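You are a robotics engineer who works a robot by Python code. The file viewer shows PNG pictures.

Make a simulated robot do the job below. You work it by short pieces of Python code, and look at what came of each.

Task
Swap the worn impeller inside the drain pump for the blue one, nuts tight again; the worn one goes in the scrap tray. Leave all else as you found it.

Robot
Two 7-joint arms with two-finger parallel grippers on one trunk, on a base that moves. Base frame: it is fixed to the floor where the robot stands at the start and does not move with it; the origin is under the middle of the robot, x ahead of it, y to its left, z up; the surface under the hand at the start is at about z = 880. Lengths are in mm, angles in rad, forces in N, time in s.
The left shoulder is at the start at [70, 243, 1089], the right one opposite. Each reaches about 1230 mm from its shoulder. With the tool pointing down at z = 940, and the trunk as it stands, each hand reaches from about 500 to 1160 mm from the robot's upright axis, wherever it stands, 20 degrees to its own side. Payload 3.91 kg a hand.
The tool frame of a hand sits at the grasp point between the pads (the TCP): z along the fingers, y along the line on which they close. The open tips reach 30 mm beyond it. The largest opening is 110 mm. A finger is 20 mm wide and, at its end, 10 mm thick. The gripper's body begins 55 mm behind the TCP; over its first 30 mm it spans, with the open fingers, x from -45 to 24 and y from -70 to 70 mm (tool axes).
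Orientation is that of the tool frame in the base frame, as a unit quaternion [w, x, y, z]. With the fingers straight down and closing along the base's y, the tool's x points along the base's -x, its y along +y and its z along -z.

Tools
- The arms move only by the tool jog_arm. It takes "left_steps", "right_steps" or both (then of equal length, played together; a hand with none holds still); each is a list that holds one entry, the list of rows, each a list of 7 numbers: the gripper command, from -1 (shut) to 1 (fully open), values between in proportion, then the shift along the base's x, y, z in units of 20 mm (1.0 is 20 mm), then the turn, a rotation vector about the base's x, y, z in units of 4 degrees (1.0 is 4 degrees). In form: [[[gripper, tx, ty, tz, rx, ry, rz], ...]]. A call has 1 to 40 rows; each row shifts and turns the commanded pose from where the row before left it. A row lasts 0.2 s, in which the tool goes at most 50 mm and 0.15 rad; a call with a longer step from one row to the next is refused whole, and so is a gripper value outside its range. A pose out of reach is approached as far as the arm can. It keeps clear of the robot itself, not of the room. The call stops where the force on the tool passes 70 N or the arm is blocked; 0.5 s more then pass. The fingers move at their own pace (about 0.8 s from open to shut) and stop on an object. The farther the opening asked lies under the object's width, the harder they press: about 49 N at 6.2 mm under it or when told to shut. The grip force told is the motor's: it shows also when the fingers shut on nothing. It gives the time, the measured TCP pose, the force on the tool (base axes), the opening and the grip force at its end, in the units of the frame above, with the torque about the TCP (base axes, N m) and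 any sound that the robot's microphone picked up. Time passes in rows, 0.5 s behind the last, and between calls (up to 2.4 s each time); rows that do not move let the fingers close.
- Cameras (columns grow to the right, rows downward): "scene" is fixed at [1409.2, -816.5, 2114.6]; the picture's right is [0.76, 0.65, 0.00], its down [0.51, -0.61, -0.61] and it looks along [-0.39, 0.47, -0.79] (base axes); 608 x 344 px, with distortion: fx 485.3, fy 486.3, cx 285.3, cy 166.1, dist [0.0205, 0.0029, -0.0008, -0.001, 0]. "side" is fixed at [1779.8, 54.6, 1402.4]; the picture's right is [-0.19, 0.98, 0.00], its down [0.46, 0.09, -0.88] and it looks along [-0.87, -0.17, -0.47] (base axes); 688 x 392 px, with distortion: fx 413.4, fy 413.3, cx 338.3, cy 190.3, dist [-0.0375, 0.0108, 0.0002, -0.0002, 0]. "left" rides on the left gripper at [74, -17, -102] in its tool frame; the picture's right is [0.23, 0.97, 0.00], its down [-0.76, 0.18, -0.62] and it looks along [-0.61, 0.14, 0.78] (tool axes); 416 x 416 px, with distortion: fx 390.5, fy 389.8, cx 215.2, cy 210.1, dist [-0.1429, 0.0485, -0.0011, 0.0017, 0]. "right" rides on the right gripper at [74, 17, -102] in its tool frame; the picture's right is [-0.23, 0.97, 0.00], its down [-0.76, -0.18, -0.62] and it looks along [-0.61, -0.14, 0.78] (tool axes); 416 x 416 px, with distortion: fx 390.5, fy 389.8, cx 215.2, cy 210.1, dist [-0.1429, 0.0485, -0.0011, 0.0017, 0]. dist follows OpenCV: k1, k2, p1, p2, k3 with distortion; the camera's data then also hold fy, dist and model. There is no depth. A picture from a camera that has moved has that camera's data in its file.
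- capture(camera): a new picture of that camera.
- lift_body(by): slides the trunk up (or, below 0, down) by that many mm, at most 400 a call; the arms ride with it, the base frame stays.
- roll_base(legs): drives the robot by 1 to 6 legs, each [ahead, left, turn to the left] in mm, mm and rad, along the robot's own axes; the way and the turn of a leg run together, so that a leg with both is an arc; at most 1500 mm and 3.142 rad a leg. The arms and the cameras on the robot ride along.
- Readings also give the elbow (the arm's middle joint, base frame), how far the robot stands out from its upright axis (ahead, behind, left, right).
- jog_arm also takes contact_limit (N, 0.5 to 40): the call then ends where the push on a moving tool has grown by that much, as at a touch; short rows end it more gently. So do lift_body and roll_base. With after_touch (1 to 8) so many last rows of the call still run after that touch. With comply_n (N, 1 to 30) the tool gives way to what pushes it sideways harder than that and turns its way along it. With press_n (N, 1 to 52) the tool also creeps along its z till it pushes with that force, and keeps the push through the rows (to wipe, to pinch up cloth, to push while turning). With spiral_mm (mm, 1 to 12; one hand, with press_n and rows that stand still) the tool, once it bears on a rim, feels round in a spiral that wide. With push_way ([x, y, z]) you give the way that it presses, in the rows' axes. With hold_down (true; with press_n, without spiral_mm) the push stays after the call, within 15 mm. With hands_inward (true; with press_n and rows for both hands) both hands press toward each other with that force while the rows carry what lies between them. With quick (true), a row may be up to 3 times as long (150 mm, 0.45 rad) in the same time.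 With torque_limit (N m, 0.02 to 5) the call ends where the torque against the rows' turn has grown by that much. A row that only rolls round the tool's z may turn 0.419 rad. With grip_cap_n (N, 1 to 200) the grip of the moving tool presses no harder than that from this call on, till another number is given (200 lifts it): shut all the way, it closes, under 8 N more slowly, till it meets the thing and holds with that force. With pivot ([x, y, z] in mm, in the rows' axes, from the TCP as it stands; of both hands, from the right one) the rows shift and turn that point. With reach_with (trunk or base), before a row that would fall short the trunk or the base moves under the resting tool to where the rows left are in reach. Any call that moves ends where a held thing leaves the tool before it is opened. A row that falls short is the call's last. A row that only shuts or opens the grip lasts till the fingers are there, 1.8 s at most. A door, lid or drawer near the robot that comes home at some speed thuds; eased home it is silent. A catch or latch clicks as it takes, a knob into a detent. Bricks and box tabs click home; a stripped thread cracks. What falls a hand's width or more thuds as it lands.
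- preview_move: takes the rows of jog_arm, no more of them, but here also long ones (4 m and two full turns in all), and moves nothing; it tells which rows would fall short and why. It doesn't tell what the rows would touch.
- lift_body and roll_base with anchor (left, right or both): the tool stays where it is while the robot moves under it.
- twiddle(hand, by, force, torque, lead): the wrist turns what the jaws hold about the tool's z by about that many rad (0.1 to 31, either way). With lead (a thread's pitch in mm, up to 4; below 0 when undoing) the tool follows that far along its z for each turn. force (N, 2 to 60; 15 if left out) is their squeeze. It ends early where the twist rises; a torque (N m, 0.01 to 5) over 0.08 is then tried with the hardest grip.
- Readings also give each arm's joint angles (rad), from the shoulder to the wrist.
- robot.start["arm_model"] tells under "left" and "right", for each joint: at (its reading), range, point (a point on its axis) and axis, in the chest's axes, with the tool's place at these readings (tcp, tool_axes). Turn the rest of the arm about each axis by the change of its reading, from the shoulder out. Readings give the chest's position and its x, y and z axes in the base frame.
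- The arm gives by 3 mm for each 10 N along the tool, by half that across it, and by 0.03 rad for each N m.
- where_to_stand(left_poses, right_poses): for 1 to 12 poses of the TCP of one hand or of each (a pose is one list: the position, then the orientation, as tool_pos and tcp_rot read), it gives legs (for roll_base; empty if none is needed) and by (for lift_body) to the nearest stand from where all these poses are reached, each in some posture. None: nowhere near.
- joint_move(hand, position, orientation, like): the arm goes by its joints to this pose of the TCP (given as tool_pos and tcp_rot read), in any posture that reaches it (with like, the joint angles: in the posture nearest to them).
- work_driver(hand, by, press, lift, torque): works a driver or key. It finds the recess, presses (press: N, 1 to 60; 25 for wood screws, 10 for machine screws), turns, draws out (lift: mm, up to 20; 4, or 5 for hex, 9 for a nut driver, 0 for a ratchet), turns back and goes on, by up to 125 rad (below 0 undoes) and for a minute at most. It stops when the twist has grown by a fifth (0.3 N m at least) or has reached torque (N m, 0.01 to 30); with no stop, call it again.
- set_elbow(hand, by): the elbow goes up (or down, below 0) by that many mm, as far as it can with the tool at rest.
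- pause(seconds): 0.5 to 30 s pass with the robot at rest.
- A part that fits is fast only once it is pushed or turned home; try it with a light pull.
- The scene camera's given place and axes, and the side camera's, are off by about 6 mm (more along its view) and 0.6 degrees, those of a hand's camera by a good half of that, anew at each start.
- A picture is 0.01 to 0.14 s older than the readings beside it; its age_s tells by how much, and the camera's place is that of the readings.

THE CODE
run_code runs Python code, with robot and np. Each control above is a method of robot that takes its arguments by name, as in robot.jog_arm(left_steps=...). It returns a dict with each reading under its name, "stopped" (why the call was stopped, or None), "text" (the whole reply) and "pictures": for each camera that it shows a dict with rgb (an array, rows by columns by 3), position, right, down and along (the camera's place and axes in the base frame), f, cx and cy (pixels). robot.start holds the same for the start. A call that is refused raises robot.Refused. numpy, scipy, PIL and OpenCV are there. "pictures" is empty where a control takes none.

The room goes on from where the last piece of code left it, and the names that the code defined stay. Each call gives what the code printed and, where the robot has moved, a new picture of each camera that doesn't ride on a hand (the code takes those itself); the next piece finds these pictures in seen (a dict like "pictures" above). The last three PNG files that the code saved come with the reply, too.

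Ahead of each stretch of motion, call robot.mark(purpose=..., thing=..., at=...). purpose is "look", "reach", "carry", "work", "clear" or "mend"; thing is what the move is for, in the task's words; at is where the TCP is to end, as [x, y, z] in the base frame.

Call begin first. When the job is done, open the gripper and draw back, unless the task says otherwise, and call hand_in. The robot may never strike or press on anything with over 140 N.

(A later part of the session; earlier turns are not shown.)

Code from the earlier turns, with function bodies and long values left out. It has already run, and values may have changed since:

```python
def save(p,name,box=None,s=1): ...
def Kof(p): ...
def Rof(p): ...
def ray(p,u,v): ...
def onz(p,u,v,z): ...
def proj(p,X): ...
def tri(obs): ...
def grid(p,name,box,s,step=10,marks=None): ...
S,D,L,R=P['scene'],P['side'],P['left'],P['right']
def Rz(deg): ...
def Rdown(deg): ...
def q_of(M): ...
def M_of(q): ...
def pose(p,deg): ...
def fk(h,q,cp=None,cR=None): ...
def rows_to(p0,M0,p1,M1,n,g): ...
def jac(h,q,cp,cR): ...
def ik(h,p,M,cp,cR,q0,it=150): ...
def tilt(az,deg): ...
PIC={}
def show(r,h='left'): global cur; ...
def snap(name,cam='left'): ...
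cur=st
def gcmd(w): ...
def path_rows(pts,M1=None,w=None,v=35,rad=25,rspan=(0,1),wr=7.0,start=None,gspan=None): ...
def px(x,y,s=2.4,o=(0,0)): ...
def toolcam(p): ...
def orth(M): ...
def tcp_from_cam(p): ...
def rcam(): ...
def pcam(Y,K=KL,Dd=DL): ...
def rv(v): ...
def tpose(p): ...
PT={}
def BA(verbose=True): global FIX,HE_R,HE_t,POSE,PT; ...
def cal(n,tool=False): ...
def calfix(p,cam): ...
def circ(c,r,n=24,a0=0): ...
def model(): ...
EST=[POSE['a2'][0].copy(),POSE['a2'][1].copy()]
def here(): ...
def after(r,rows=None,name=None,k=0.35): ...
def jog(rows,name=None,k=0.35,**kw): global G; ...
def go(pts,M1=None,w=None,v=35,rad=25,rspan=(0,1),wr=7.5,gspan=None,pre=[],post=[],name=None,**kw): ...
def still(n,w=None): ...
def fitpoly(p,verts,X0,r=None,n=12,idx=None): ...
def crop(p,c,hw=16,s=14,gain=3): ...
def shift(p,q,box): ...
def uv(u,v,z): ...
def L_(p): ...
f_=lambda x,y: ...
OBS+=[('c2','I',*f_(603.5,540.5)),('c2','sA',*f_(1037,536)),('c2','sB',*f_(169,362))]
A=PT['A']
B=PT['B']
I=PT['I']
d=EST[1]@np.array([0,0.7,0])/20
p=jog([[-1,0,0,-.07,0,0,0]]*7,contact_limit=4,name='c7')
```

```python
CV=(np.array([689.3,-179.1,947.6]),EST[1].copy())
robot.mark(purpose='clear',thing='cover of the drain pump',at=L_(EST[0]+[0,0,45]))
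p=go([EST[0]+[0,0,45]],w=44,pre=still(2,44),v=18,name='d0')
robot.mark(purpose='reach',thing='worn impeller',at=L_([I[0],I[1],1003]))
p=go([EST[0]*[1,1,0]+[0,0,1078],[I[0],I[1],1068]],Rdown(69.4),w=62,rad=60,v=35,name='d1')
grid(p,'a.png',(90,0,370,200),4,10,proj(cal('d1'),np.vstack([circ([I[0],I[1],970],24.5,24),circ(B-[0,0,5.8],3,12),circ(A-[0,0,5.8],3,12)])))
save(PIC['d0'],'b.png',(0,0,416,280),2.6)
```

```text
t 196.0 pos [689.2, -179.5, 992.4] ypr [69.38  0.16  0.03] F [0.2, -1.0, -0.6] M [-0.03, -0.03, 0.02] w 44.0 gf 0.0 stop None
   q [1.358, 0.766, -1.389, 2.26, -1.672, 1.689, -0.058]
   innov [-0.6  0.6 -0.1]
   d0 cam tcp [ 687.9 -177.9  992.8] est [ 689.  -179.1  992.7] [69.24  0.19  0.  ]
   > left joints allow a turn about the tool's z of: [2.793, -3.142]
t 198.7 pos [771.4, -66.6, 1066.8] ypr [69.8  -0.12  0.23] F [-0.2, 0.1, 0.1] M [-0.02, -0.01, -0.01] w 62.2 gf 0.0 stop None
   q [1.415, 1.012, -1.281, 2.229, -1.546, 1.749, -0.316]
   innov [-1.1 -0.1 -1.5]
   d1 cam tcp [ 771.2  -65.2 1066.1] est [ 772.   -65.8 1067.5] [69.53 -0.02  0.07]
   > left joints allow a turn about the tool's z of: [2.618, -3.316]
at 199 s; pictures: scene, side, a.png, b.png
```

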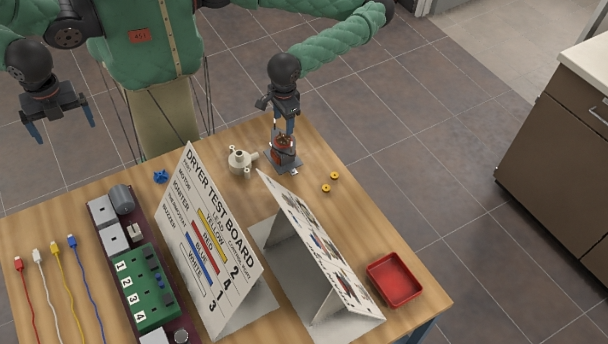

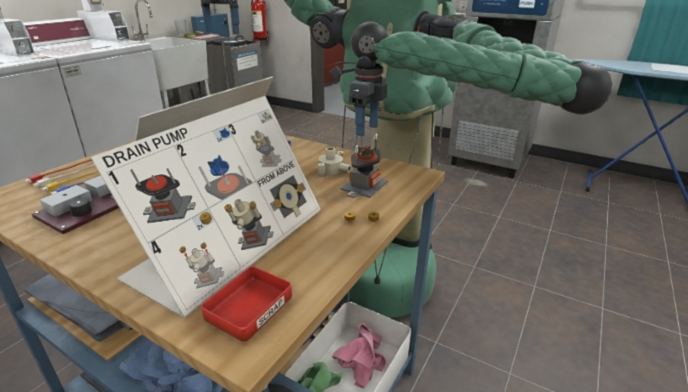

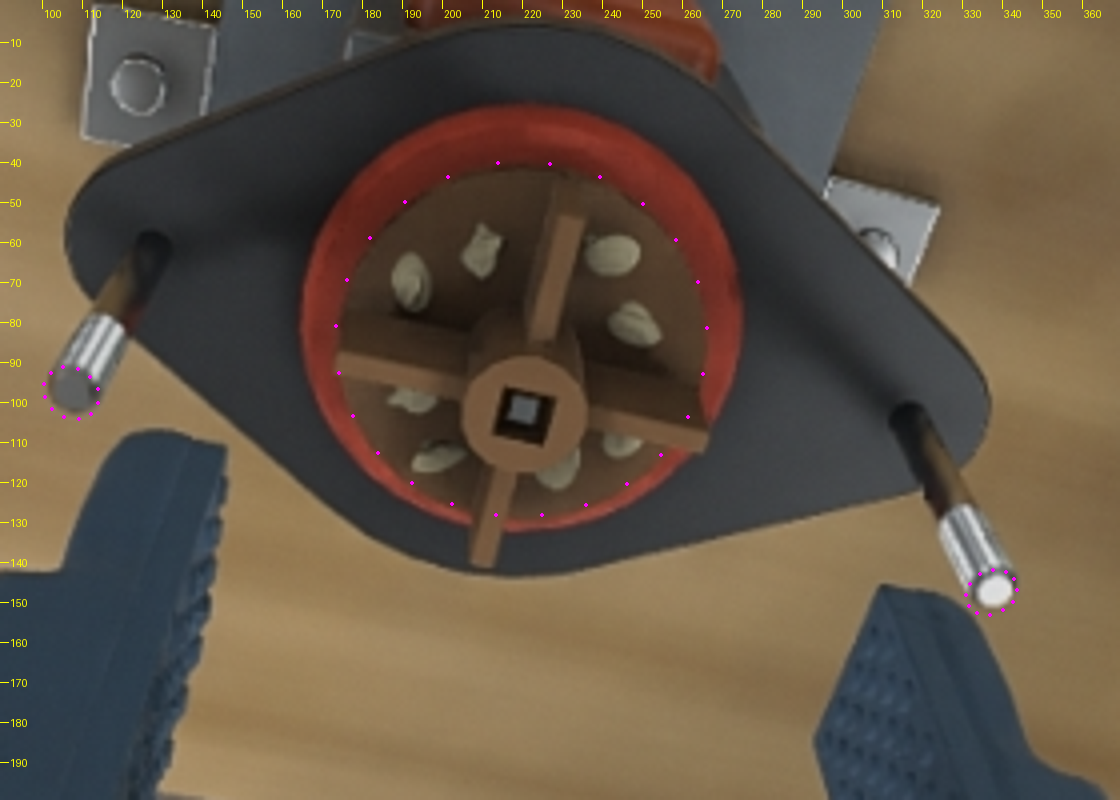

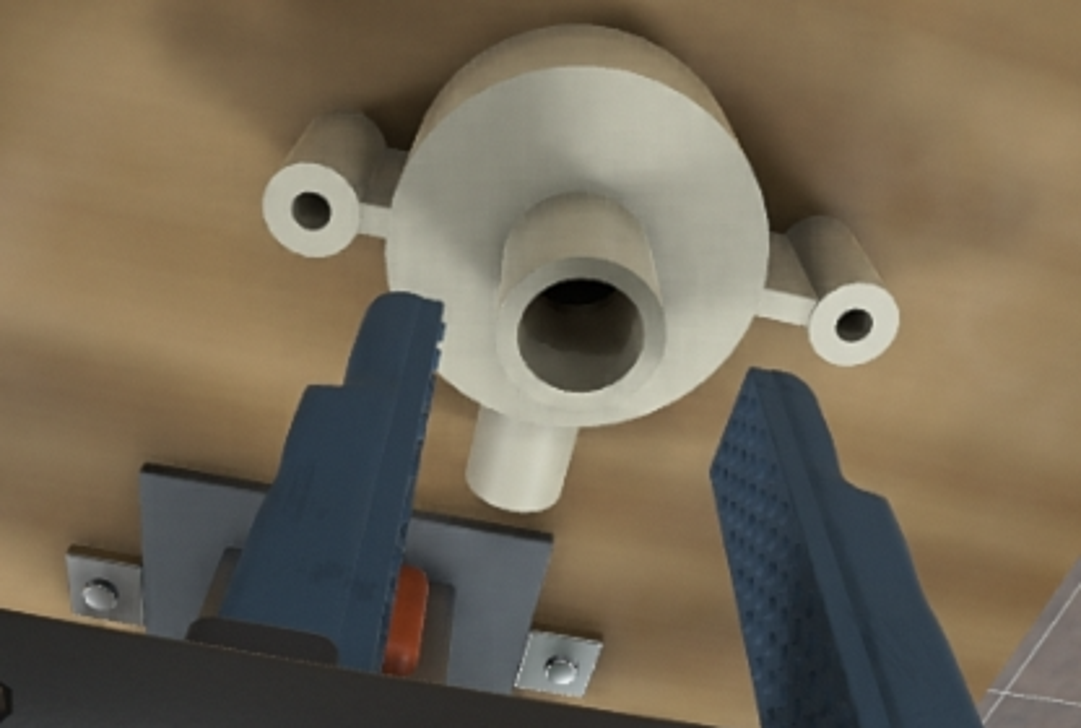

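```python
f_=lambda x,y: px(x,y,4,(90,0))
OBS+=[('d1','sA',*f_(994,591)),('d1','sB',*f_(72,391)),('d1','t2',*f_(138,86)),('c1','t2',*px(246,59,3.4,(60,0))),('c2','t2',*px(248,45,3.2,(40,20))),('d0','t2',*px(100,595,2.6)),('d0','t1',*px(561,671,2.6))]
BA();A=PT['A'];B=PT['B'];I=PT['I'];print(POSE['d1'][0]);EST[0]=POSE['d1'][0].copy()
U=(B-A)*[1,1,0];U/=np.linalg.norm(U);V=np.array([-U[1],U[0],0]);print(np.degrees(np.arctan2(U[1],U[0])))
c=cal('d1')
def rel(X): return np.array([(X-I)@U,(X-I)@V,X[2]]).round(1)
for n,(x,y) in dict(hub=(524,415),shaft=(524,409),hubL=(461,410),hubR=(588,417),vL=(335,362),vR=(707,442),vF=(481,566),vN=(571,216),dN=(525,166),dL=(339,340),dR=(706,345),sN=(528,103),sL=(300,320),sR=(743,320),sF=(520,532),bA=(907,418),bB=(154,248),h1=(502,385),h2=(557,396),h3=(546,446),h4=(492,435)).items():
    print(n,[rel(onz(c,*f_(x,y),z)).tolist() for z in (964,972,985,992)])
grid(p,'a.png',(195,80,245,125),18,5)
grid(robot.capture(camera='side')['pictures']['side'],'b.png',(345,125,390,175),18,5)
grid(robot.capture(camera='scene')['pictures']['scene'],'c.png',(145,162,177,190),24,5)
```

```text
he [-0.452 -4.137 -0.717 -0.193 -0.131  0.063] [0.524 0.329 0.739 0.091 0.139 0.099] fg [-0.466  0.711  0.044] cost 14.075697051167847
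A [ 719.9  -46.1 1016.9] [0.3 0.4 1. ]
B [ 819.5  -83.4 1016.9] [0.4 0.5 1.1]
I [ 772.4  -65.8 1030.3] [0.3 0.4 0.8]
c [636.7 153.8 878.2] [0.8 0.9 1.7]
k1 [ 874.8 -295.3 1143.8] [1.3 1.  1.4]
k2 [ 928.6 -153.9  884.1] [1.5 1.2 2. ]
sA [ 719.7  -45.8 1011.4] [0.7 1.3 2. ]
sB [ 820.6  -81.9 1007.8] [0.9 0.9 2.2]
t1 [709.6 -42.1 885.7] [0.4 0.4 1.3]
t2 [835.  -89.5 886.2] [0.6 0.6 1.7]
[] [-0.3  0.2  0.2 -1.   0.8  0.  -0.8 -0.1 -0.3  0.5  0.2 -0.1 -0.5  0.3]
[ 771.439  -65.509 1066.762]
-20.54316069469632
hub [[-3.4, 12.0, 964.0], [-2.5, 8.7, 972.0], [-1.0, 3.2, 985.0], [-0.1, 0.3, 992.0]]
shaft [[-3.2, 11.2, 964.0], [-2.3, 7.8, 972.0], [-0.8, 2.5, 985.0], [0.1, -0.4, 992.0]]
hubL [[5.3, 13.3, 964.0], [5.9, 9.9, 972.0], [6.9, 4.4, 985.0], [7.4, 1.4, 992.0]]
hubR [[-12.2, 10.2, 964.0], [-10.9, 7.0, 972.0], [-8.8, 1.6, 985.0], [-7.7, -1.2, 992.0]]
vL [[23.7, 10.3, 964.0], [23.5, 7.0, 972.0], [23.3, 1.7, 985.0], [23.2, -1.2, 992.0]]
vR [[-29.5, 9.9, 964.0], [-27.6, 6.7, 972.0], [-24.4, 1.3, 985.0], [-22.7, -1.5, 992.0]]
vF [[-3.0, 36.8, 964.0], [-2.0, 32.4, 972.0], [-0.5, 25.4, 985.0], [0.3, 21.7, 992.0]]
vN [[-2.7, -16.4, 964.0], [-1.8, -18.6, 972.0], [-0.3, -22.3, 985.0], [0.5, -24.2, 992.0]]
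dN [[4.7, -21.3, 964.0], [5.3, -23.3, 972.0], [6.3, -26.7, 985.0], [6.9, -28.5, 992.0]]
dL [[23.7, 7.1, 964.0], [23.6, 3.9, 972.0], [23.4, -1.2, 985.0], [23.3, -4.0, 992.0]]
dR [[-25.0, -3.7, 964.0], [-23.2, -6.5, 972.0], [-20.3, -10.9, 985.0], [-18.8, -13.3, 992.0]]
sN [[6.2, -29.0, 964.0], [6.8, -30.7, 972.0], [7.7, -33.6, 985.0], [8.2, -35.1, 992.0]]
sL [[29.3, 5.4, 964.0], [29.0, 2.4, 972.0], [28.4, -2.7, 985.0], [28.1, -5.4, 992.0]]
sR [[-28.8, -8.3, 964.0], [-26.9, -10.9, 972.0], [-23.7, -15.0, 985.0], [-22.1, -17.3, 992.0]]
sF [[-7.2, 29.9, 964.0], [-6.2, 25.9, 972.0], [-4.4, 19.3, 985.0], [-3.4, 15.8, 992.0]]
bA [[-55.8, -0.5, 964.0], [-52.8, -3.3, 972.0], [-48.0, -8.0, 985.0], [-45.4, -10.5, 992.0]]
bB [[49.9, -0.2, 964.0], [48.7, -3.1, 972.0], [46.9, -7.7, 985.0], [45.9, -10.3, 992.0]]
h1 [[0.6, 8.4, 964.0], [1.4, 5.2, 972.0], [2.7, -0.0, 985.0], [3.3, -2.8, 992.0]]
h2 [[-7.2, 8.2, 964.0], [-6.1, 5.0, 972.0], [-4.3, -0.2, 985.0], [-3.4, -3.0, 992.0]]
h3 [[-7.6, 15.9, 964.0], [-6.5, 12.4, 972.0], [-4.7, 6.7, 985.0], [-3.7, 3.6, 992.0]]
h4 [[0.2, 16.0, 964.0], [1.0, 12.5, 972.0], [2.3, 6.8, 985.0], [3.0, 3.7, 992.0]]
at 199 s; pictures: a.png, b.png, c.png
```

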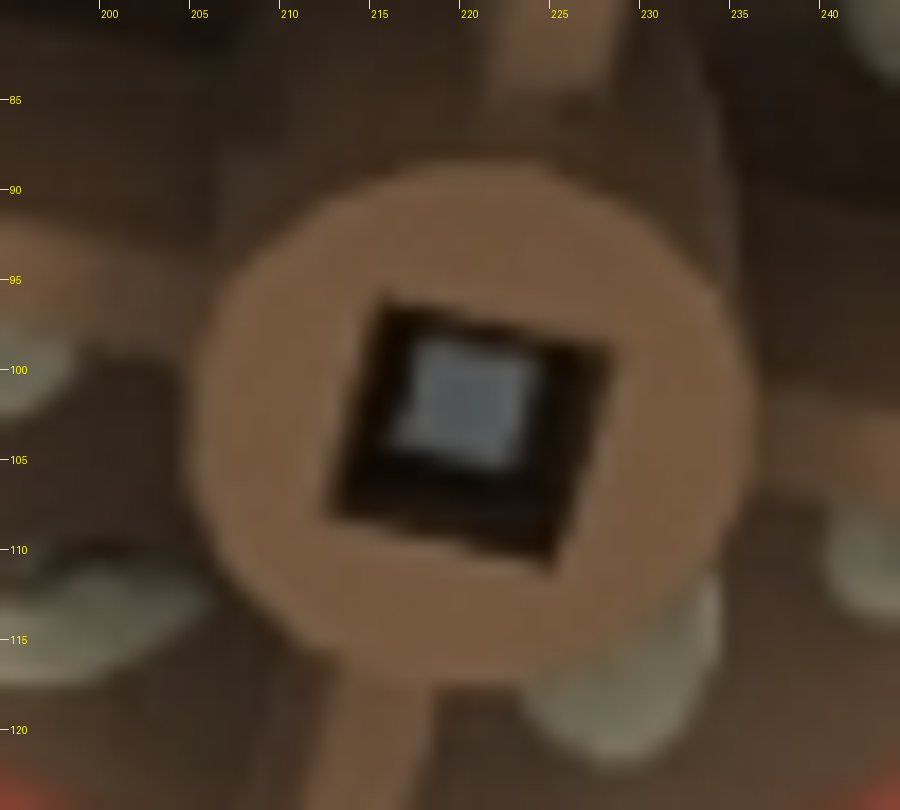

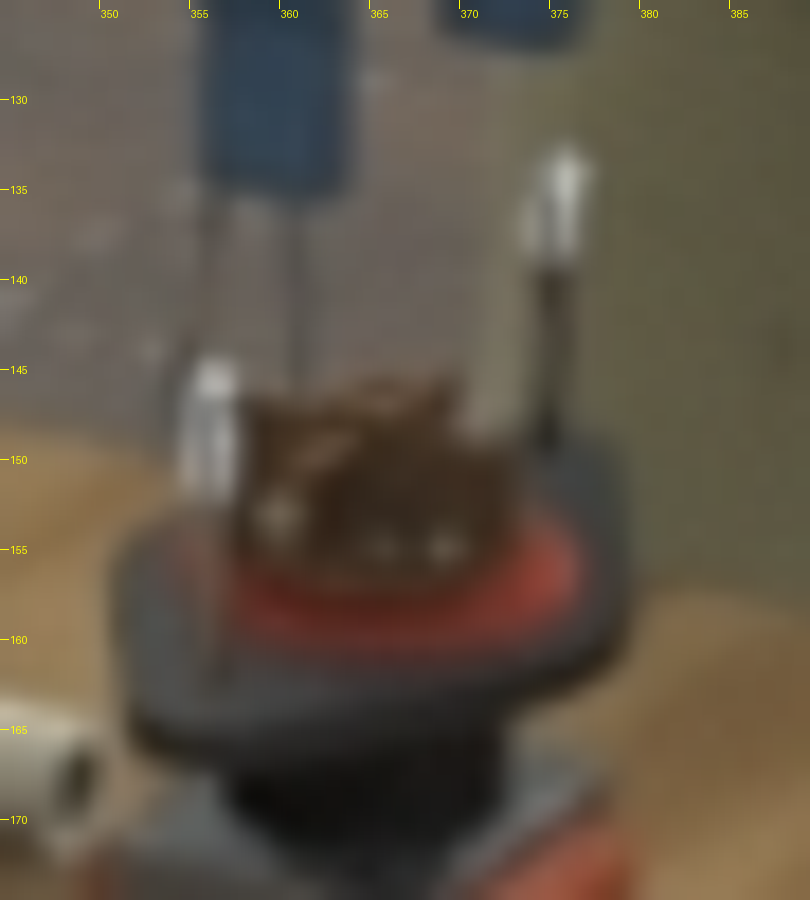

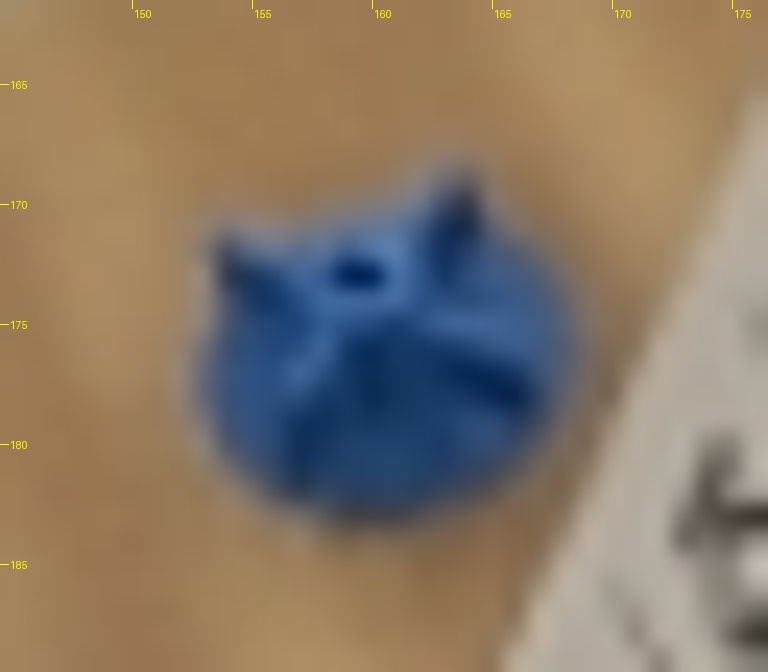

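```python
p=go([[I[0],I[1],1045]],Rdown(159.4),v=10,wr=8.4,name='d2')
grid(p,'a.png',(90,0,370,240),4,10,proj(cal('d2'),np.vstack([circ([I[0],I[1],971],24,24),circ([I[0],I[1],992.7],7.6,12),circ([I[0],I[1],988.7],23.5,4,-20.6),circ(B-[0,0,5.8],3,12),circ(A-[0,0,5.8],3,12)])))
```

```text
t 202.0 pos [774.0, -66.0, 1045.4] ypr [159.61   0.05   0.36] F [-0.3, 0.5, -0.6] M [-0.02, 0.0, 0.02] w 62.2 gf 0.0 stop None
   q [1.4, 1.016, -1.304, 2.227, -1.576, 1.723, 1.246]
   innov [ 1.3 -0.   0.5]
   d2 cam tcp [ 773.3  -65.7 1045.7] est [ 772.8  -65.8 1045.2] [159.48  -0.     0.11]
   > left joints allow a turn about the tool's z of: [4.189, -1.745]
at 202 s; pictures: scene, side, a.png
```

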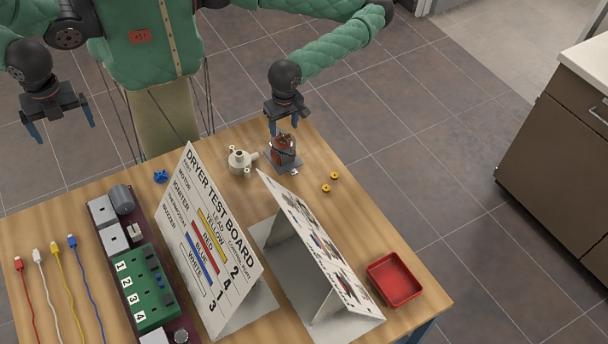

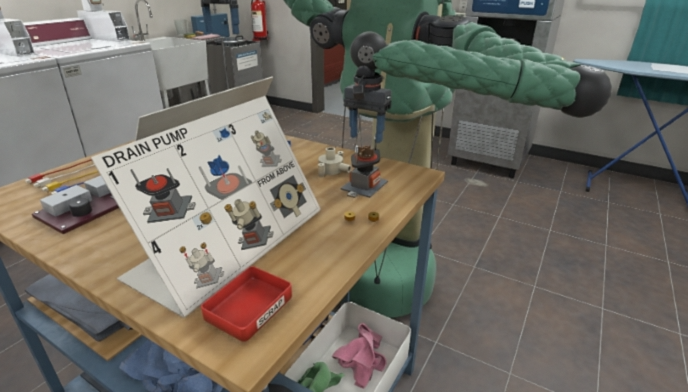

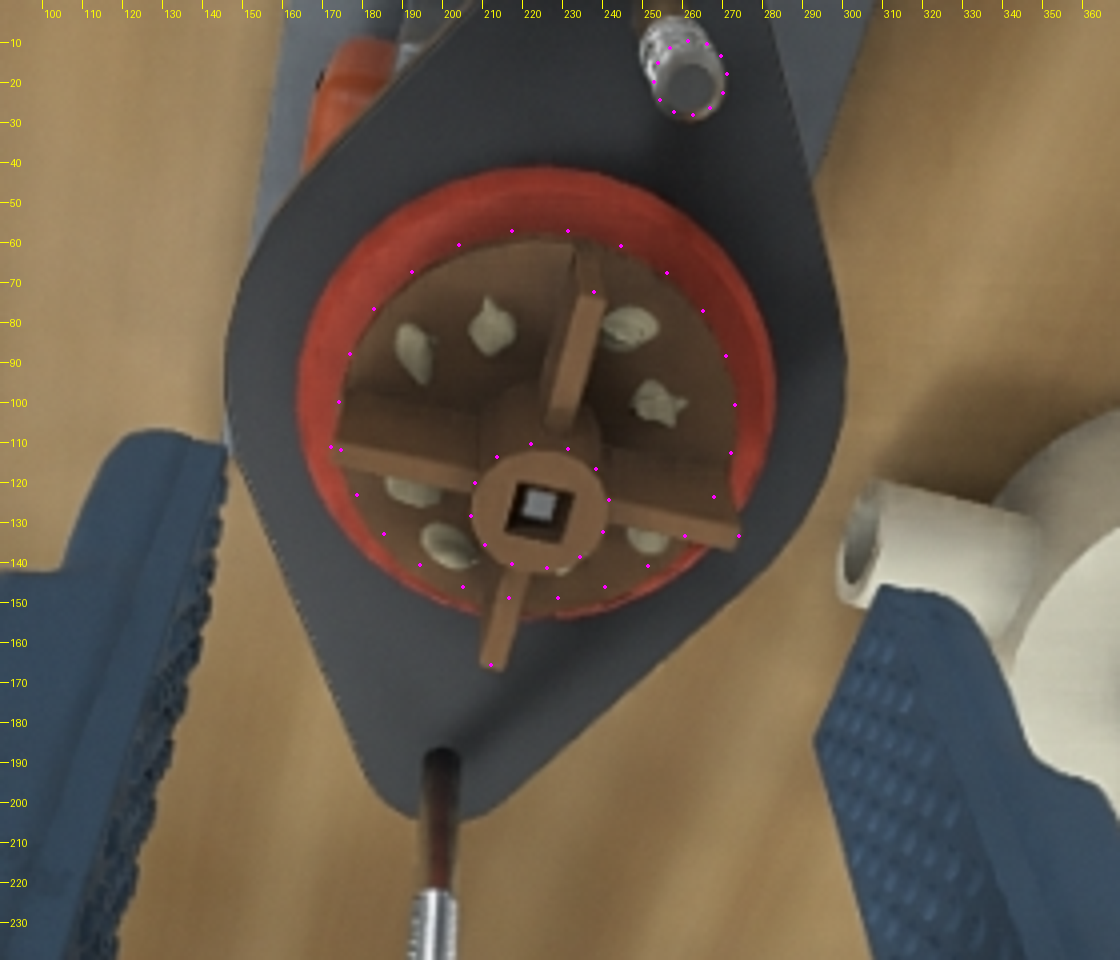

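```python
OBS+=[('d1','H',*f_(524,415)),('d2','H',*f_(540,512.5)),('d1','sh',220.3,101.9),('d2','sh',*f_(539,505)),('d2','sB',*f_(689,89))]
BA();A=PT['A'];B=PT['B'];I=PT['I'];H=PT['H'];print(POSE['d2'][0]);EST[0]=POSE['d2'][0].copy()
p=go([[H[0],H[1],1004.5]],Rdown(159.4),v=10,contact_limit=8,name='d3')
t=cal('d3',True);zt=EST[0][2]-H[2]
def imp(zt,x=0,y=0,a=0): return np.vstack([circ([x,y,zt+21.7],23.7,24),circ([x,y,zt],7.6,12),circ([x,y,zt+4],23.3,4,a),circ([x,y,zt],4.67,4,45+a)])
grid(p,'a.png',(110,40,350,260),4.5,10,proj(t,imp(zt)))
```

```text
he [-0.364 -4.14  -0.85  -0.19  -0.133  0.065] [0.519 0.327 0.734 0.091 0.139 0.099] fg [-0.454  0.755  0.048] cost 15.72960812376419
A [ 719.9  -46.2 1017.1] [0.3 0.4 1. ]
B [ 819.4  -83.5 1017.1] [0.4 0.5 1.1]
H [772.2 -65.8 992.5] [0.3 0.5 1.3]
I [ 772.3  -65.9 1030.6] [0.3 0.4 0.8]
c [636.7 153.8 878.4] [0.8 0.9 1.7]
k1 [ 874.7 -295.4 1144. ] [1.3 1.  1.4]
k2 [ 928.5 -154.   884.3] [1.5 1.2 2. ]
sA [ 719.7  -46.2 1012. ] [0.7 1.3 2.1]
sB [ 819.3  -83.3 1011.2] [0.5 0.5 1.1]
sh [772.3 -65.7 990.7] [0.3 0.5 1.4]
t1 [709.6 -42.2 885.9] [0.4 0.4 1.3]
t2 [834.9 -89.6 886.6] [0.6 0.6 1.7]
[] [-0.2  0.2  0.3 -1.   0.7  0.  -0.7 -0.1 -0.3  0.5  0.1 -0.1 -0.6  0.3]
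[ 774.252  -65.787 1045.434]
t 204.0 pos [770.6, -66.7, 1006.2] ypr [159.49   0.05   0.36] F [0.0, 0.2, -0.1] M [0.01, 0.02, -0.04] w 62.2 gf 0.1 stop None
   q [1.358, 1.019, -1.346, 2.232, -1.639, 1.676, 1.243]
   innov [-0.6 -0.8  0.9]
   d3 cam tcp [ 772.7  -66.4 1004.6] est [ 772.   -66.  1004.8] [159.43   0.03   0.1 ]
   > left joints allow a turn about the tool's z of: [4.189, -1.745]
at 204 s; pictures: scene, side, a.png
```

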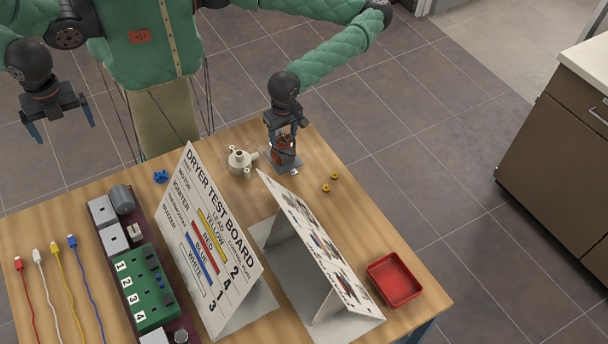

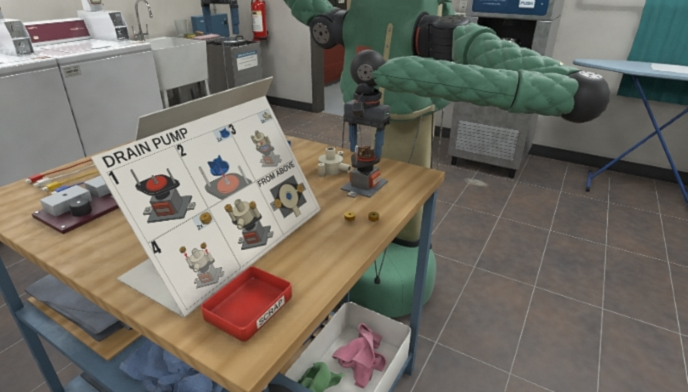

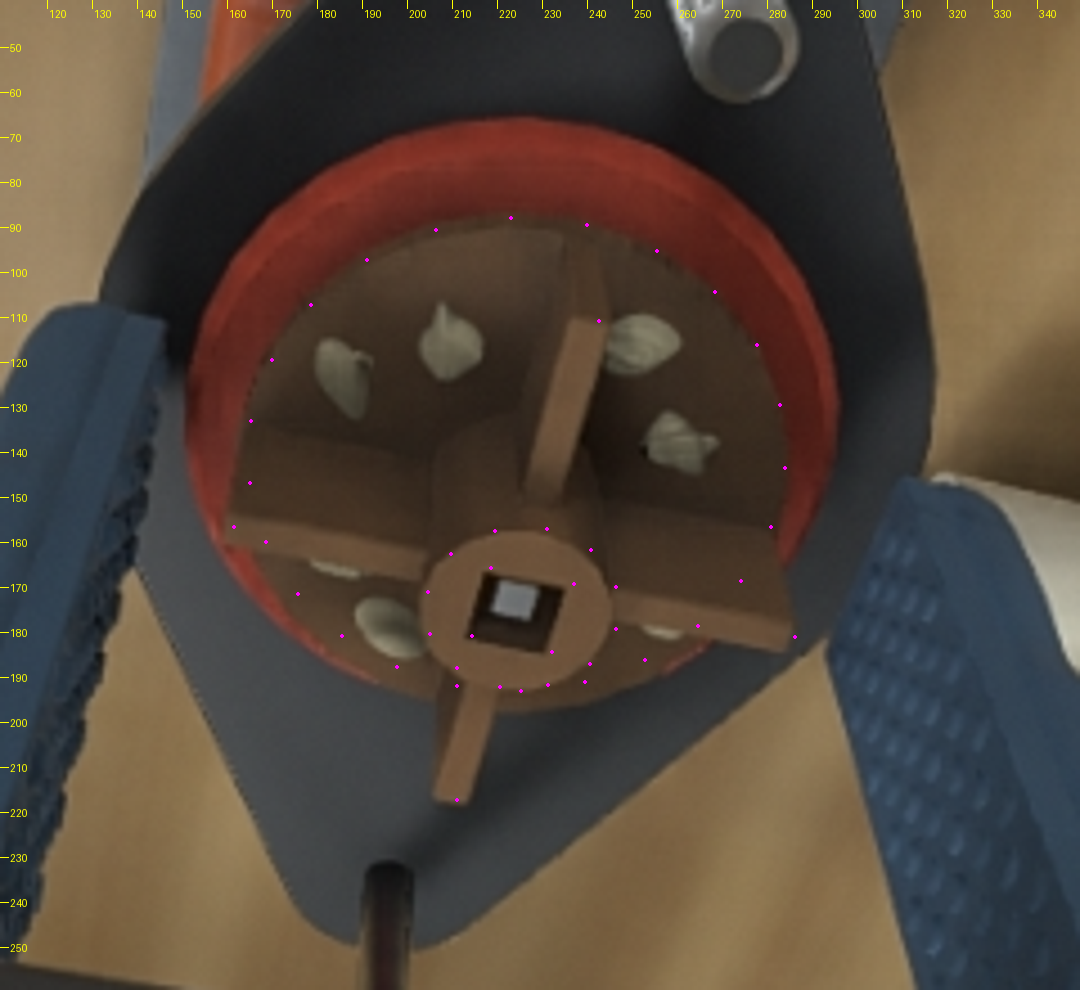

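```python
d=EST[1]@np.array([0,-0.6,0])/20
p=jog([[-1,*map(float,d),0,0,0]]+still(2,0),name='d4')
grid(p,'a.png',(110,20,350,260),4.2,10,proj(t,imp(zt)))
robot.mark(purpose='work',thing='worn impeller',at=L_(EST[0]+[0,0,30]))
p=go([EST[0]+[0,0,4]],v=1.5,contact_limit=35,name='d5')
if not cur['stopped']:
    p=go([EST[0]+[0,0,26]],v=5,contact_limit=30,name='d6')
grid(p,'b.png',(110,20,350,260),4.2,10,proj(t,imp(zt)))
```

```text
t 205.1 pos [771.8, -66.3, 1004.5] ypr [159.38   0.09   0.13] F [-0.2, 0.0, 0.8] M [-0.03, 0.01, 0.01] w 45.8 gf 48.6 stop None
   q [1.354, 1.023, -1.344, 2.232, -1.637, 1.672, 1.239]
   innov [-0.7 -0.1 -0.4]
   d4 cam tcp [ 771.3  -65.  1004.2] est [ 772.   -65.5 1004.7] [159.43   0.05   0.1 ]
   > left_mean force: [-0.87, -0.87, 1.18]
   > left joints allow a turn about the tool's z of: [4.189, -1.745]
t 206.2 pos [772.0, -65.8, 1009.0] ypr [159.38   0.07   0.25] F [-0.2, -1.2, -0.5] M [-0.03, 0.0, -0.04] w 45.8 gf 49.0 stop None
   q [1.36, 1.023, -1.34, 2.234, -1.632, 1.677, 1.241]
   innov [-0.4 -0.   0.5]
   d5 cam tcp [ 771.2  -65.3 1009.3] est [ 771.9  -65.5 1008.8] [159.44   0.06   0.13]
   > left joints allow a turn about the tool's z of: [4.189, -1.745]
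t 207.9 pos [770.3, -65.7, 1035.1] ypr [159.38   0.07   0.25] F [0.0, 0.0, 0.1] M [-0.02, -0.02, 0.02] w 45.8 gf 48.4 stop None
   q [1.388, 1.019, -1.314, 2.234, -1.588, 1.709, 1.246]
   innov [-1.7  0.3  1. ]
   d6 cam tcp [ 770.   -64.9 1036.5] est [ 771.3  -65.5 1035.2] [159.44   0.08   0.15]
   > left joints allow a turn about the tool's z of: [4.189, -1.745]
at 208 s; pictures: scene, side, a.png, b.png
```

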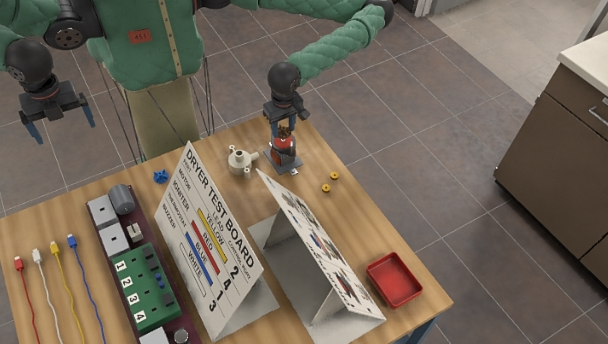

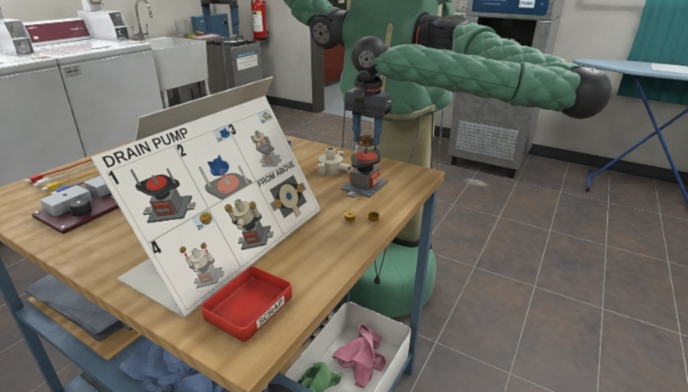

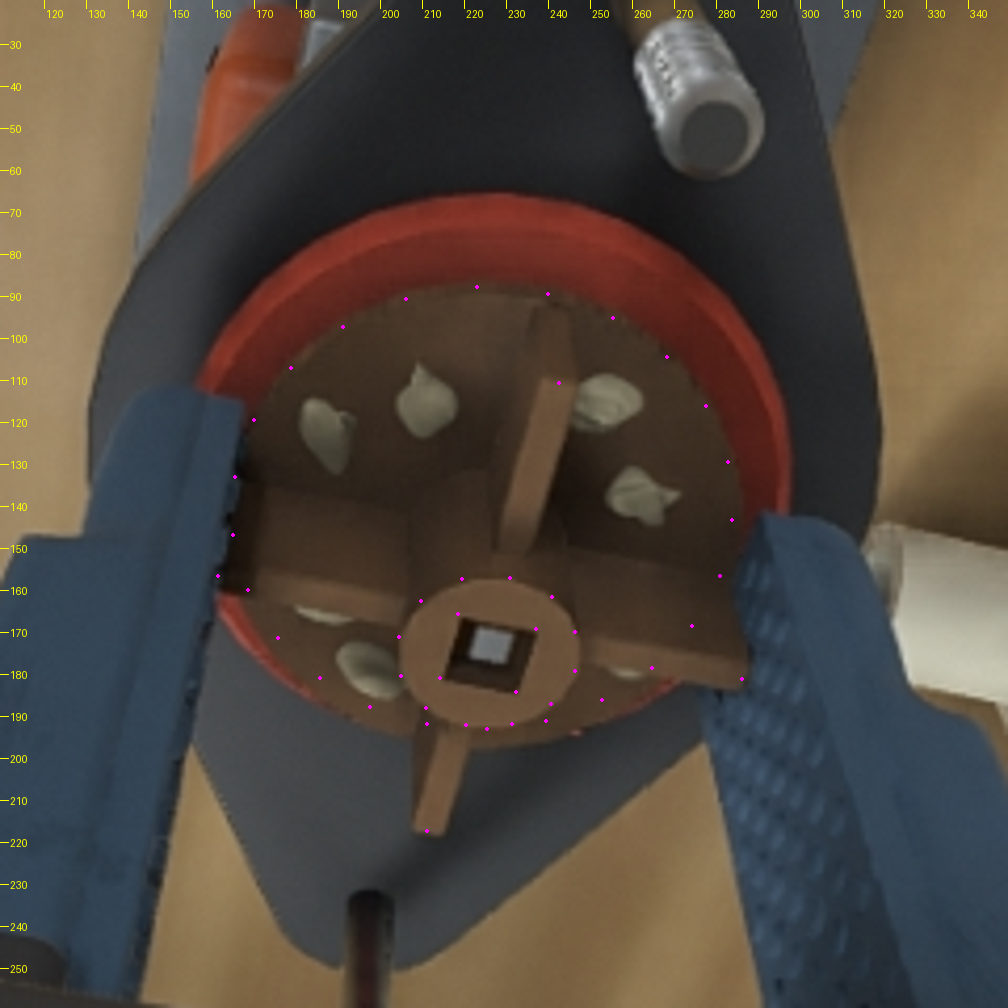

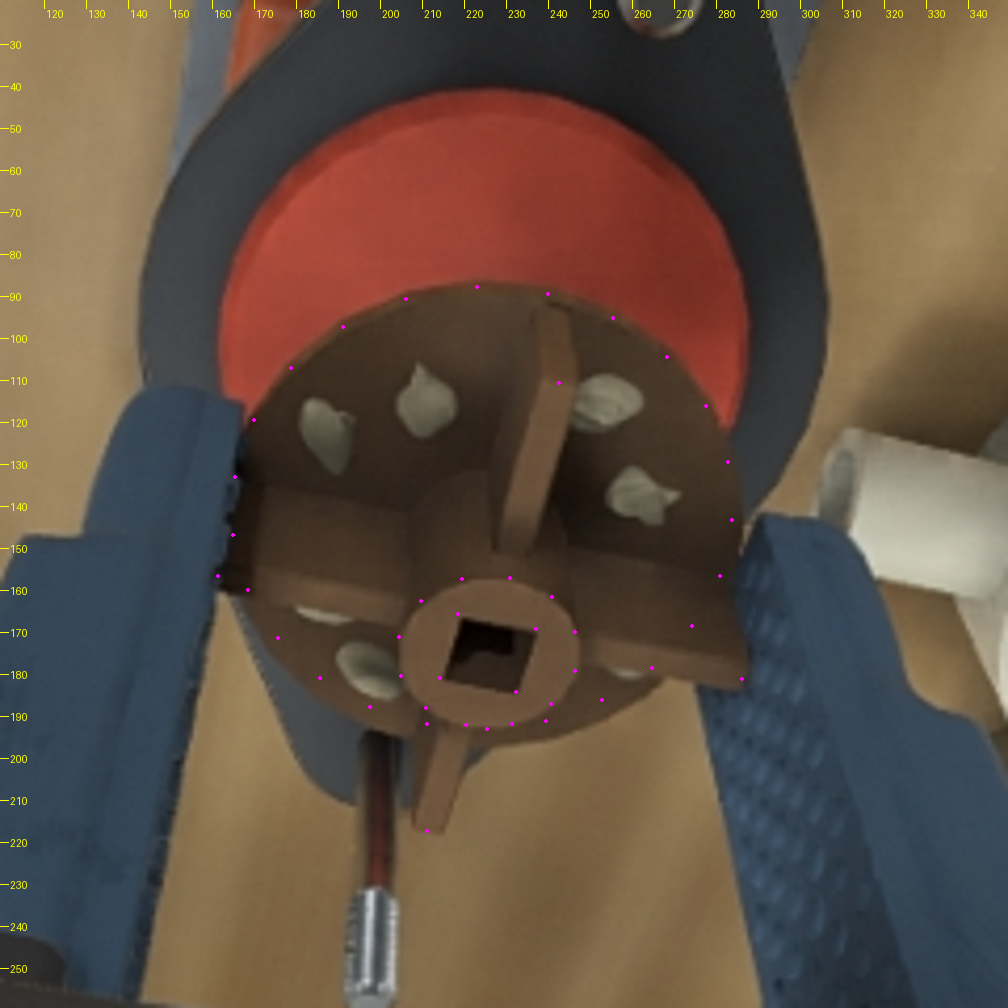

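```python
Sc,Dc=calfix(S,'scene'),calfix(D,'side')
cs=np.array([tri([(Sc,*a),(Dc,*b)])[0] for a,b in [((366,267.5),(251,266)),((394,251),(292,284)),((422.5,288),(244,329)),((394,308),(200,306))]])
print([rel(c_) for c_ in cs],cs.mean(0))
TR=cs.mean(0)-U*15
for tl in (0,6,12):
    rows=path_rows([EST[0]+[0,0,45],TR*[1,1,0]+[0,0,1040]-U*30,TR*[1,1,0]+[0,0,918]],tilt(-20.6,tl)@Rdown(159.4),rad=40,v=45)
    print(tl,len(rows),robot.preview_move(left_steps=[rows])['text'])
```

```text
[array([459. ,   1.8, 906.4]), array([457.1,  98.2, 906. ]), array([580.8,  97.9, 905.3]), array([585. ,   0.2, 904.9])] [1277.036 -202.177  905.668]
0 18 every row is in reach
6 18 every row is in reach
12 18 every row is in reach
at 208 s; pictures: scene, side
```

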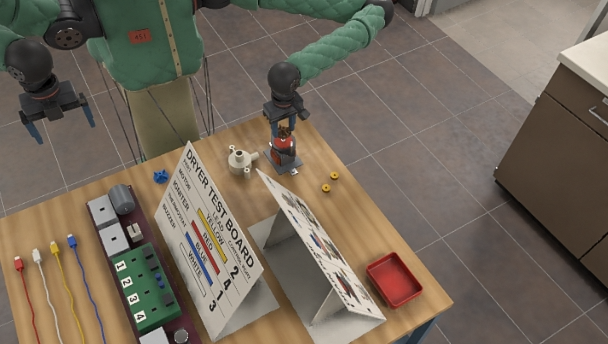

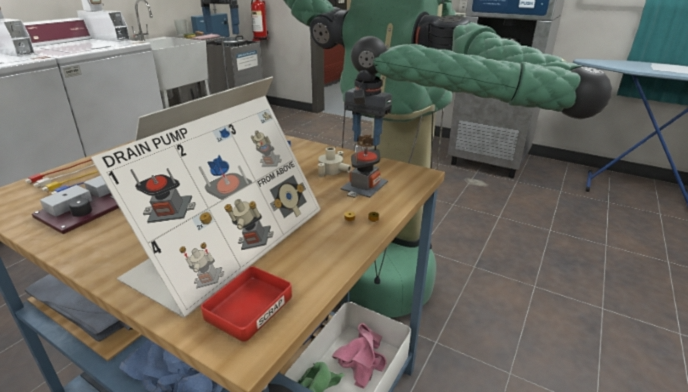

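```python
TR=(cs.mean(0)-U*20)*[1,1,0]
robot.mark(purpose='carry',thing='worn impeller',at=L_(TR+[0,0,918]))
p=go([EST[0]+[0,0,48],TR+[0,0,1040]-U*30,TR+[0,0,975]],Rdown(159.4),rad=32,v=45,name='e1');print(cur['left_elbow'])
grid(p,'a.png',(0,0,416,300),2.6,20,proj(cal('e1'),np.vstack([cs,circ(TR+[0,0,882],24)])))
```

```text
t 211.9 pos [1258.9, -194.4, 975.5] ypr [159.49  -0.02   0.11] F [-0.7, 0.3, -0.1] M [-0.04, -0.02, 0.0] w 46.1 gf 47.6 stop None
   q [1.491, 0.321, -1.384, 0.539, -1.751, 1.578, 0.257]
   innov [0.3 0.7 0.7]
   e1 cam tcp [1258.2 -194.4  975.9] est [1258.4 -194.9  975.2] [159.44  -0.02   0.03]
   > left joints allow a turn about the tool's z of: [3.142, -2.793]
[819.6, 69.2, 1172.1]
at 212 s; pictures: scene, side, a.png
```

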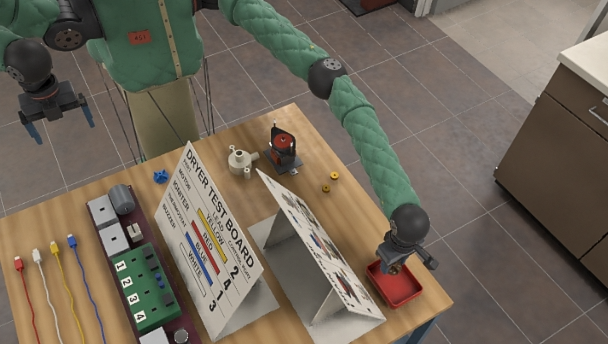

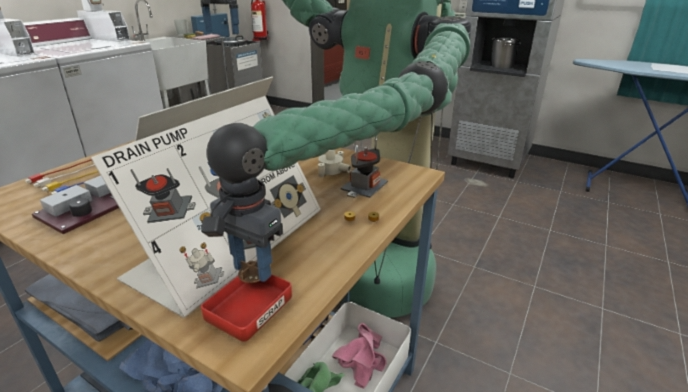

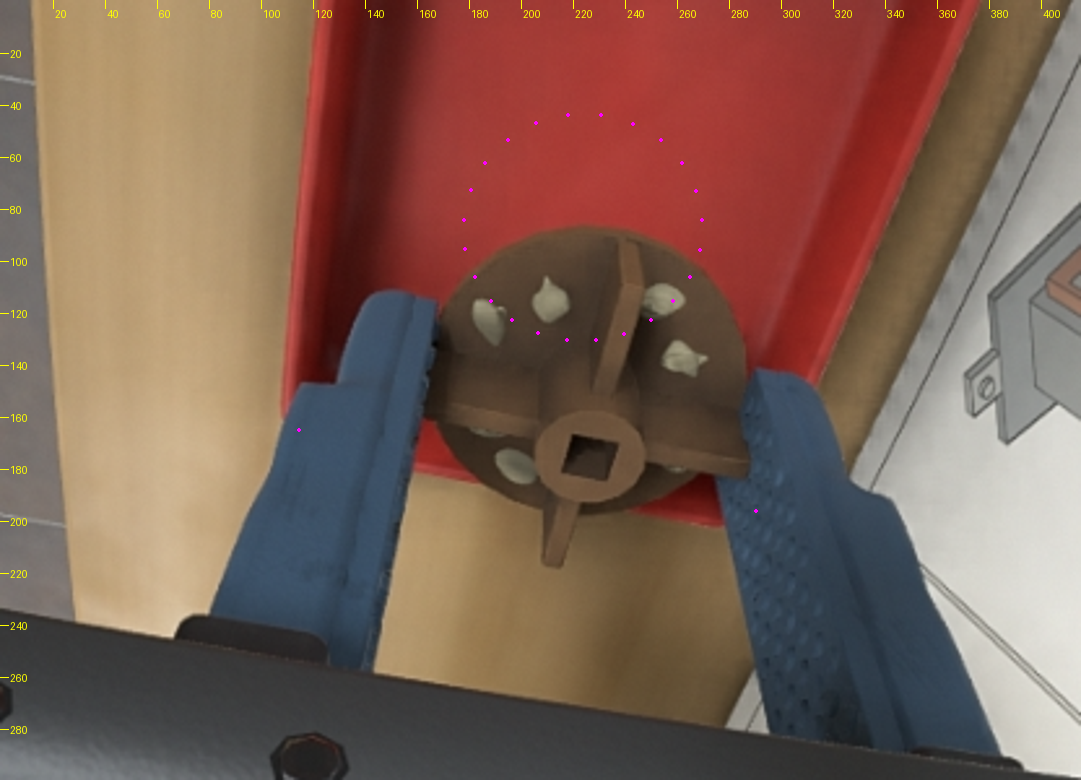

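```python
c=cal('e1');print(rel(onz(c,*px(295,260,2.6),906)),rel(onz(c,*px(890,215,2.6),906)),rel(TR))
TR2=TR-V*1.5+U*4
p=go([TR2+[0,0,926]],v=16,name='e2');print(cur['left_elbow'])
p=jog([[-1,0,0,-.1,0,0,0]]*8,contact_limit=4,name='e3')
save(p,'a.png',(0,0,416,300),2.6)
```

```text
[493.4 101.7 906. ] [525.9   0.3 906. ] [500.5  49.5   0. ]
t 213.1 pos [1263.4, -198.8, 924.9] ypr [159.49   0.    -0.  ] F [-0.9, -0.3, -0.3] M [-0.02, 0.0, -0.01] w 46.1 gf 47.8 stop None
   q [1.454, 0.271, -1.391, 0.438, -1.752, 1.52, 0.204]
   innov [ 1.5 -0.5 -1.1]
   e2 cam tcp [1262.7 -198.2  924.9] est [1262.1 -198.2  925.6] [159.46  -0.02   0.01]
   > left joints allow a turn about the tool's z of: [3.142, -2.793]
[812.8, 38.8, 1153.8]
t 215.1 pos [1262.3, -199.3, 916.4] ypr [159.49   0.    -0.  ] F [-0.2, -0.2, -0.6] M [0.02, 0.01, -0.02] w 46.1 gf 47.6 stop stopped in row 8 (left hand): the force on the tool changed by as much as was asked; the commanded pose now lies on the row's line, as far along as the tool got
   q [1.445, 0.267, -1.393, 0.429, -1.752, 1.511, 0.201]
   e3 cam tcp [1262.4 -198.4  916.3] est [1262.4 -198.9  916.3] [159.48   0.03  -0.02]
   > left joints allow a turn about the tool's z of: [3.142, -2.967]
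   > stopped in row 8 (left hand): the force on the tool changed by as much as was asked; the commanded pose now lies on the row's line, as far along as the tool got
at 215 s; pictures: scene, side, a.png
```

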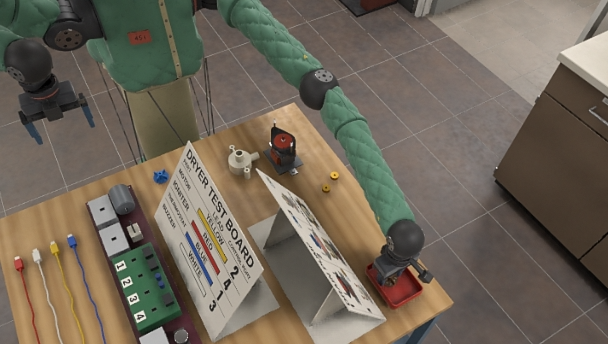

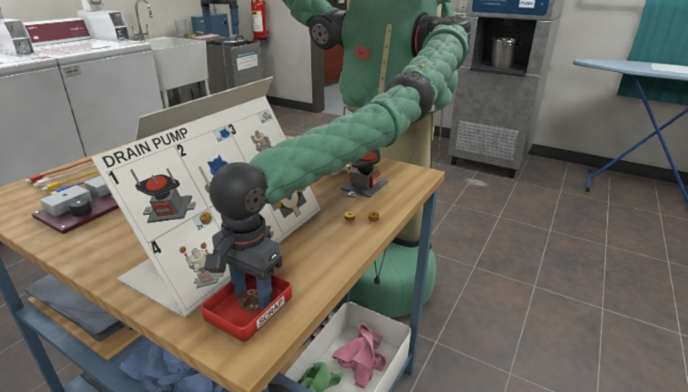

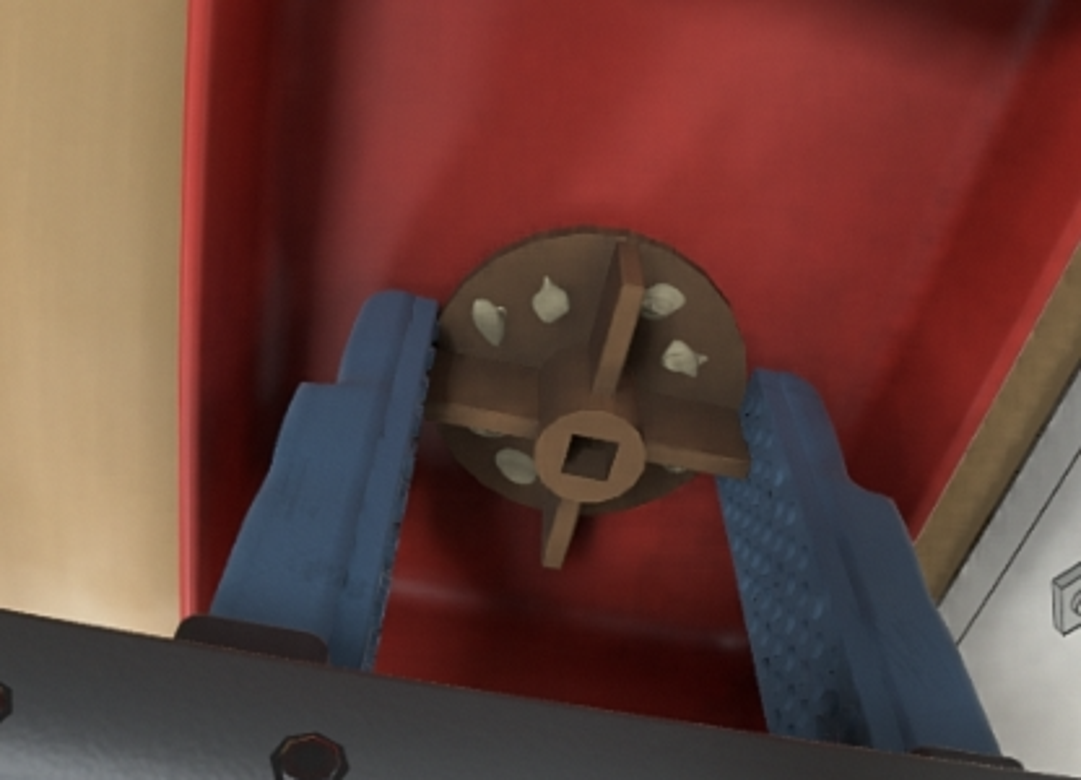

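```python
g_=lambda x,y: px(x,y,12,(110,0))
v1,v2,v3_=[onz(R,*g_(*a),899) for a in [(200,312),(650,425),(670,5)]]
print(np.degrees(np.arctan2(*(v3_-v1)[1::-1])),onz(R,*g_(456,148),902),onz(Sc,159.4,172.9,902))
print('dryer card',rel(tri([(Sc,189,141),(Dc,272,77)])[0]),rel(onz(Sc,154,216,880)),rel(onz(R,261,151,880)),rel(onz(R,80,131,880)))
robot.mark(purpose='clear',thing='worn impeller',at=L_(EST[0]+[0,0,50]))
p=go([EST[0]+[0,0,50]],w=58,pre=still(2,58),v=20,name='e4')
save(p,'b.png',(0,0,416,300),2)
robot.mark(purpose='reach',thing='blue impeller',at=[533,-374,914])
p=go([EST[0]*[1,1,0]+[0,0,1050]-U*40,uv(100,20,1085),uv(-5,-10,1085)],Rdown(85),w=62,rad=60,v=48,wr=8.3,name='e5');print(cur['left_elbow'])
grid(p,'a.png',(90,0,370,200),4,10,proj(cal('e5'),np.vstack([circ(PT['sh'],4.24,4,45-20.54),circ(PT['sB'],3,12),circ(A-[0,0,5.8],3,12)])))
```

```text
106.52537965957033 [ 532.782 -373.363  902.   ] [ 529.478 -374.948  902.   ]
dryer card [  13.8 -290.9 1142.4] [   6.7 -443.   880. ] [  15.3 -247.9  880. ] [  14.8 -442.6  880. ]
t 217.6 pos [1260.5, -198.4, 964.5] ypr [159.49   0.09   0.13] F [0.5, 0.4, 0.0] M [-0.01, 0.01, 0.0] w 58.0 gf 0.0 stop None
   q [1.487, 0.298, -1.391, 0.497, -1.747, 1.566, 0.236]
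   innov [-2.3  0.4 -1.2]
   e4 cam tcp [1259.6 -198.6  965.8] est [1261.5 -198.7  965.9] [159.48   0.05   0.  ]
   > left joints allow a turn about the tool's z of: [3.142, -2.793]
t 221.7 pos [760.6, -75.0, 1085.6] ypr [85.06  0.   -0.  ] F [-0.2, -0.8, -0.4] M [-0.04, -0.03, -0.01] w 62.2 gf 0.0 stop None
   q [1.456, 0.993, -1.279, 2.238, -1.506, 1.758, -0.01]
   innov [-0.2 -2.6  0.5]
   e5 cam tcp [ 760.7  -75.4 1085.4] est [ 760.8  -73.5 1085.2] [85.05  0.01 -0.03]
   > left joints allow a turn about the tool's z of: [2.967, -2.967]
[753.2, 418.6, 1183.2]
at 222 s; pictures: scene, side, b.png, a.png
```

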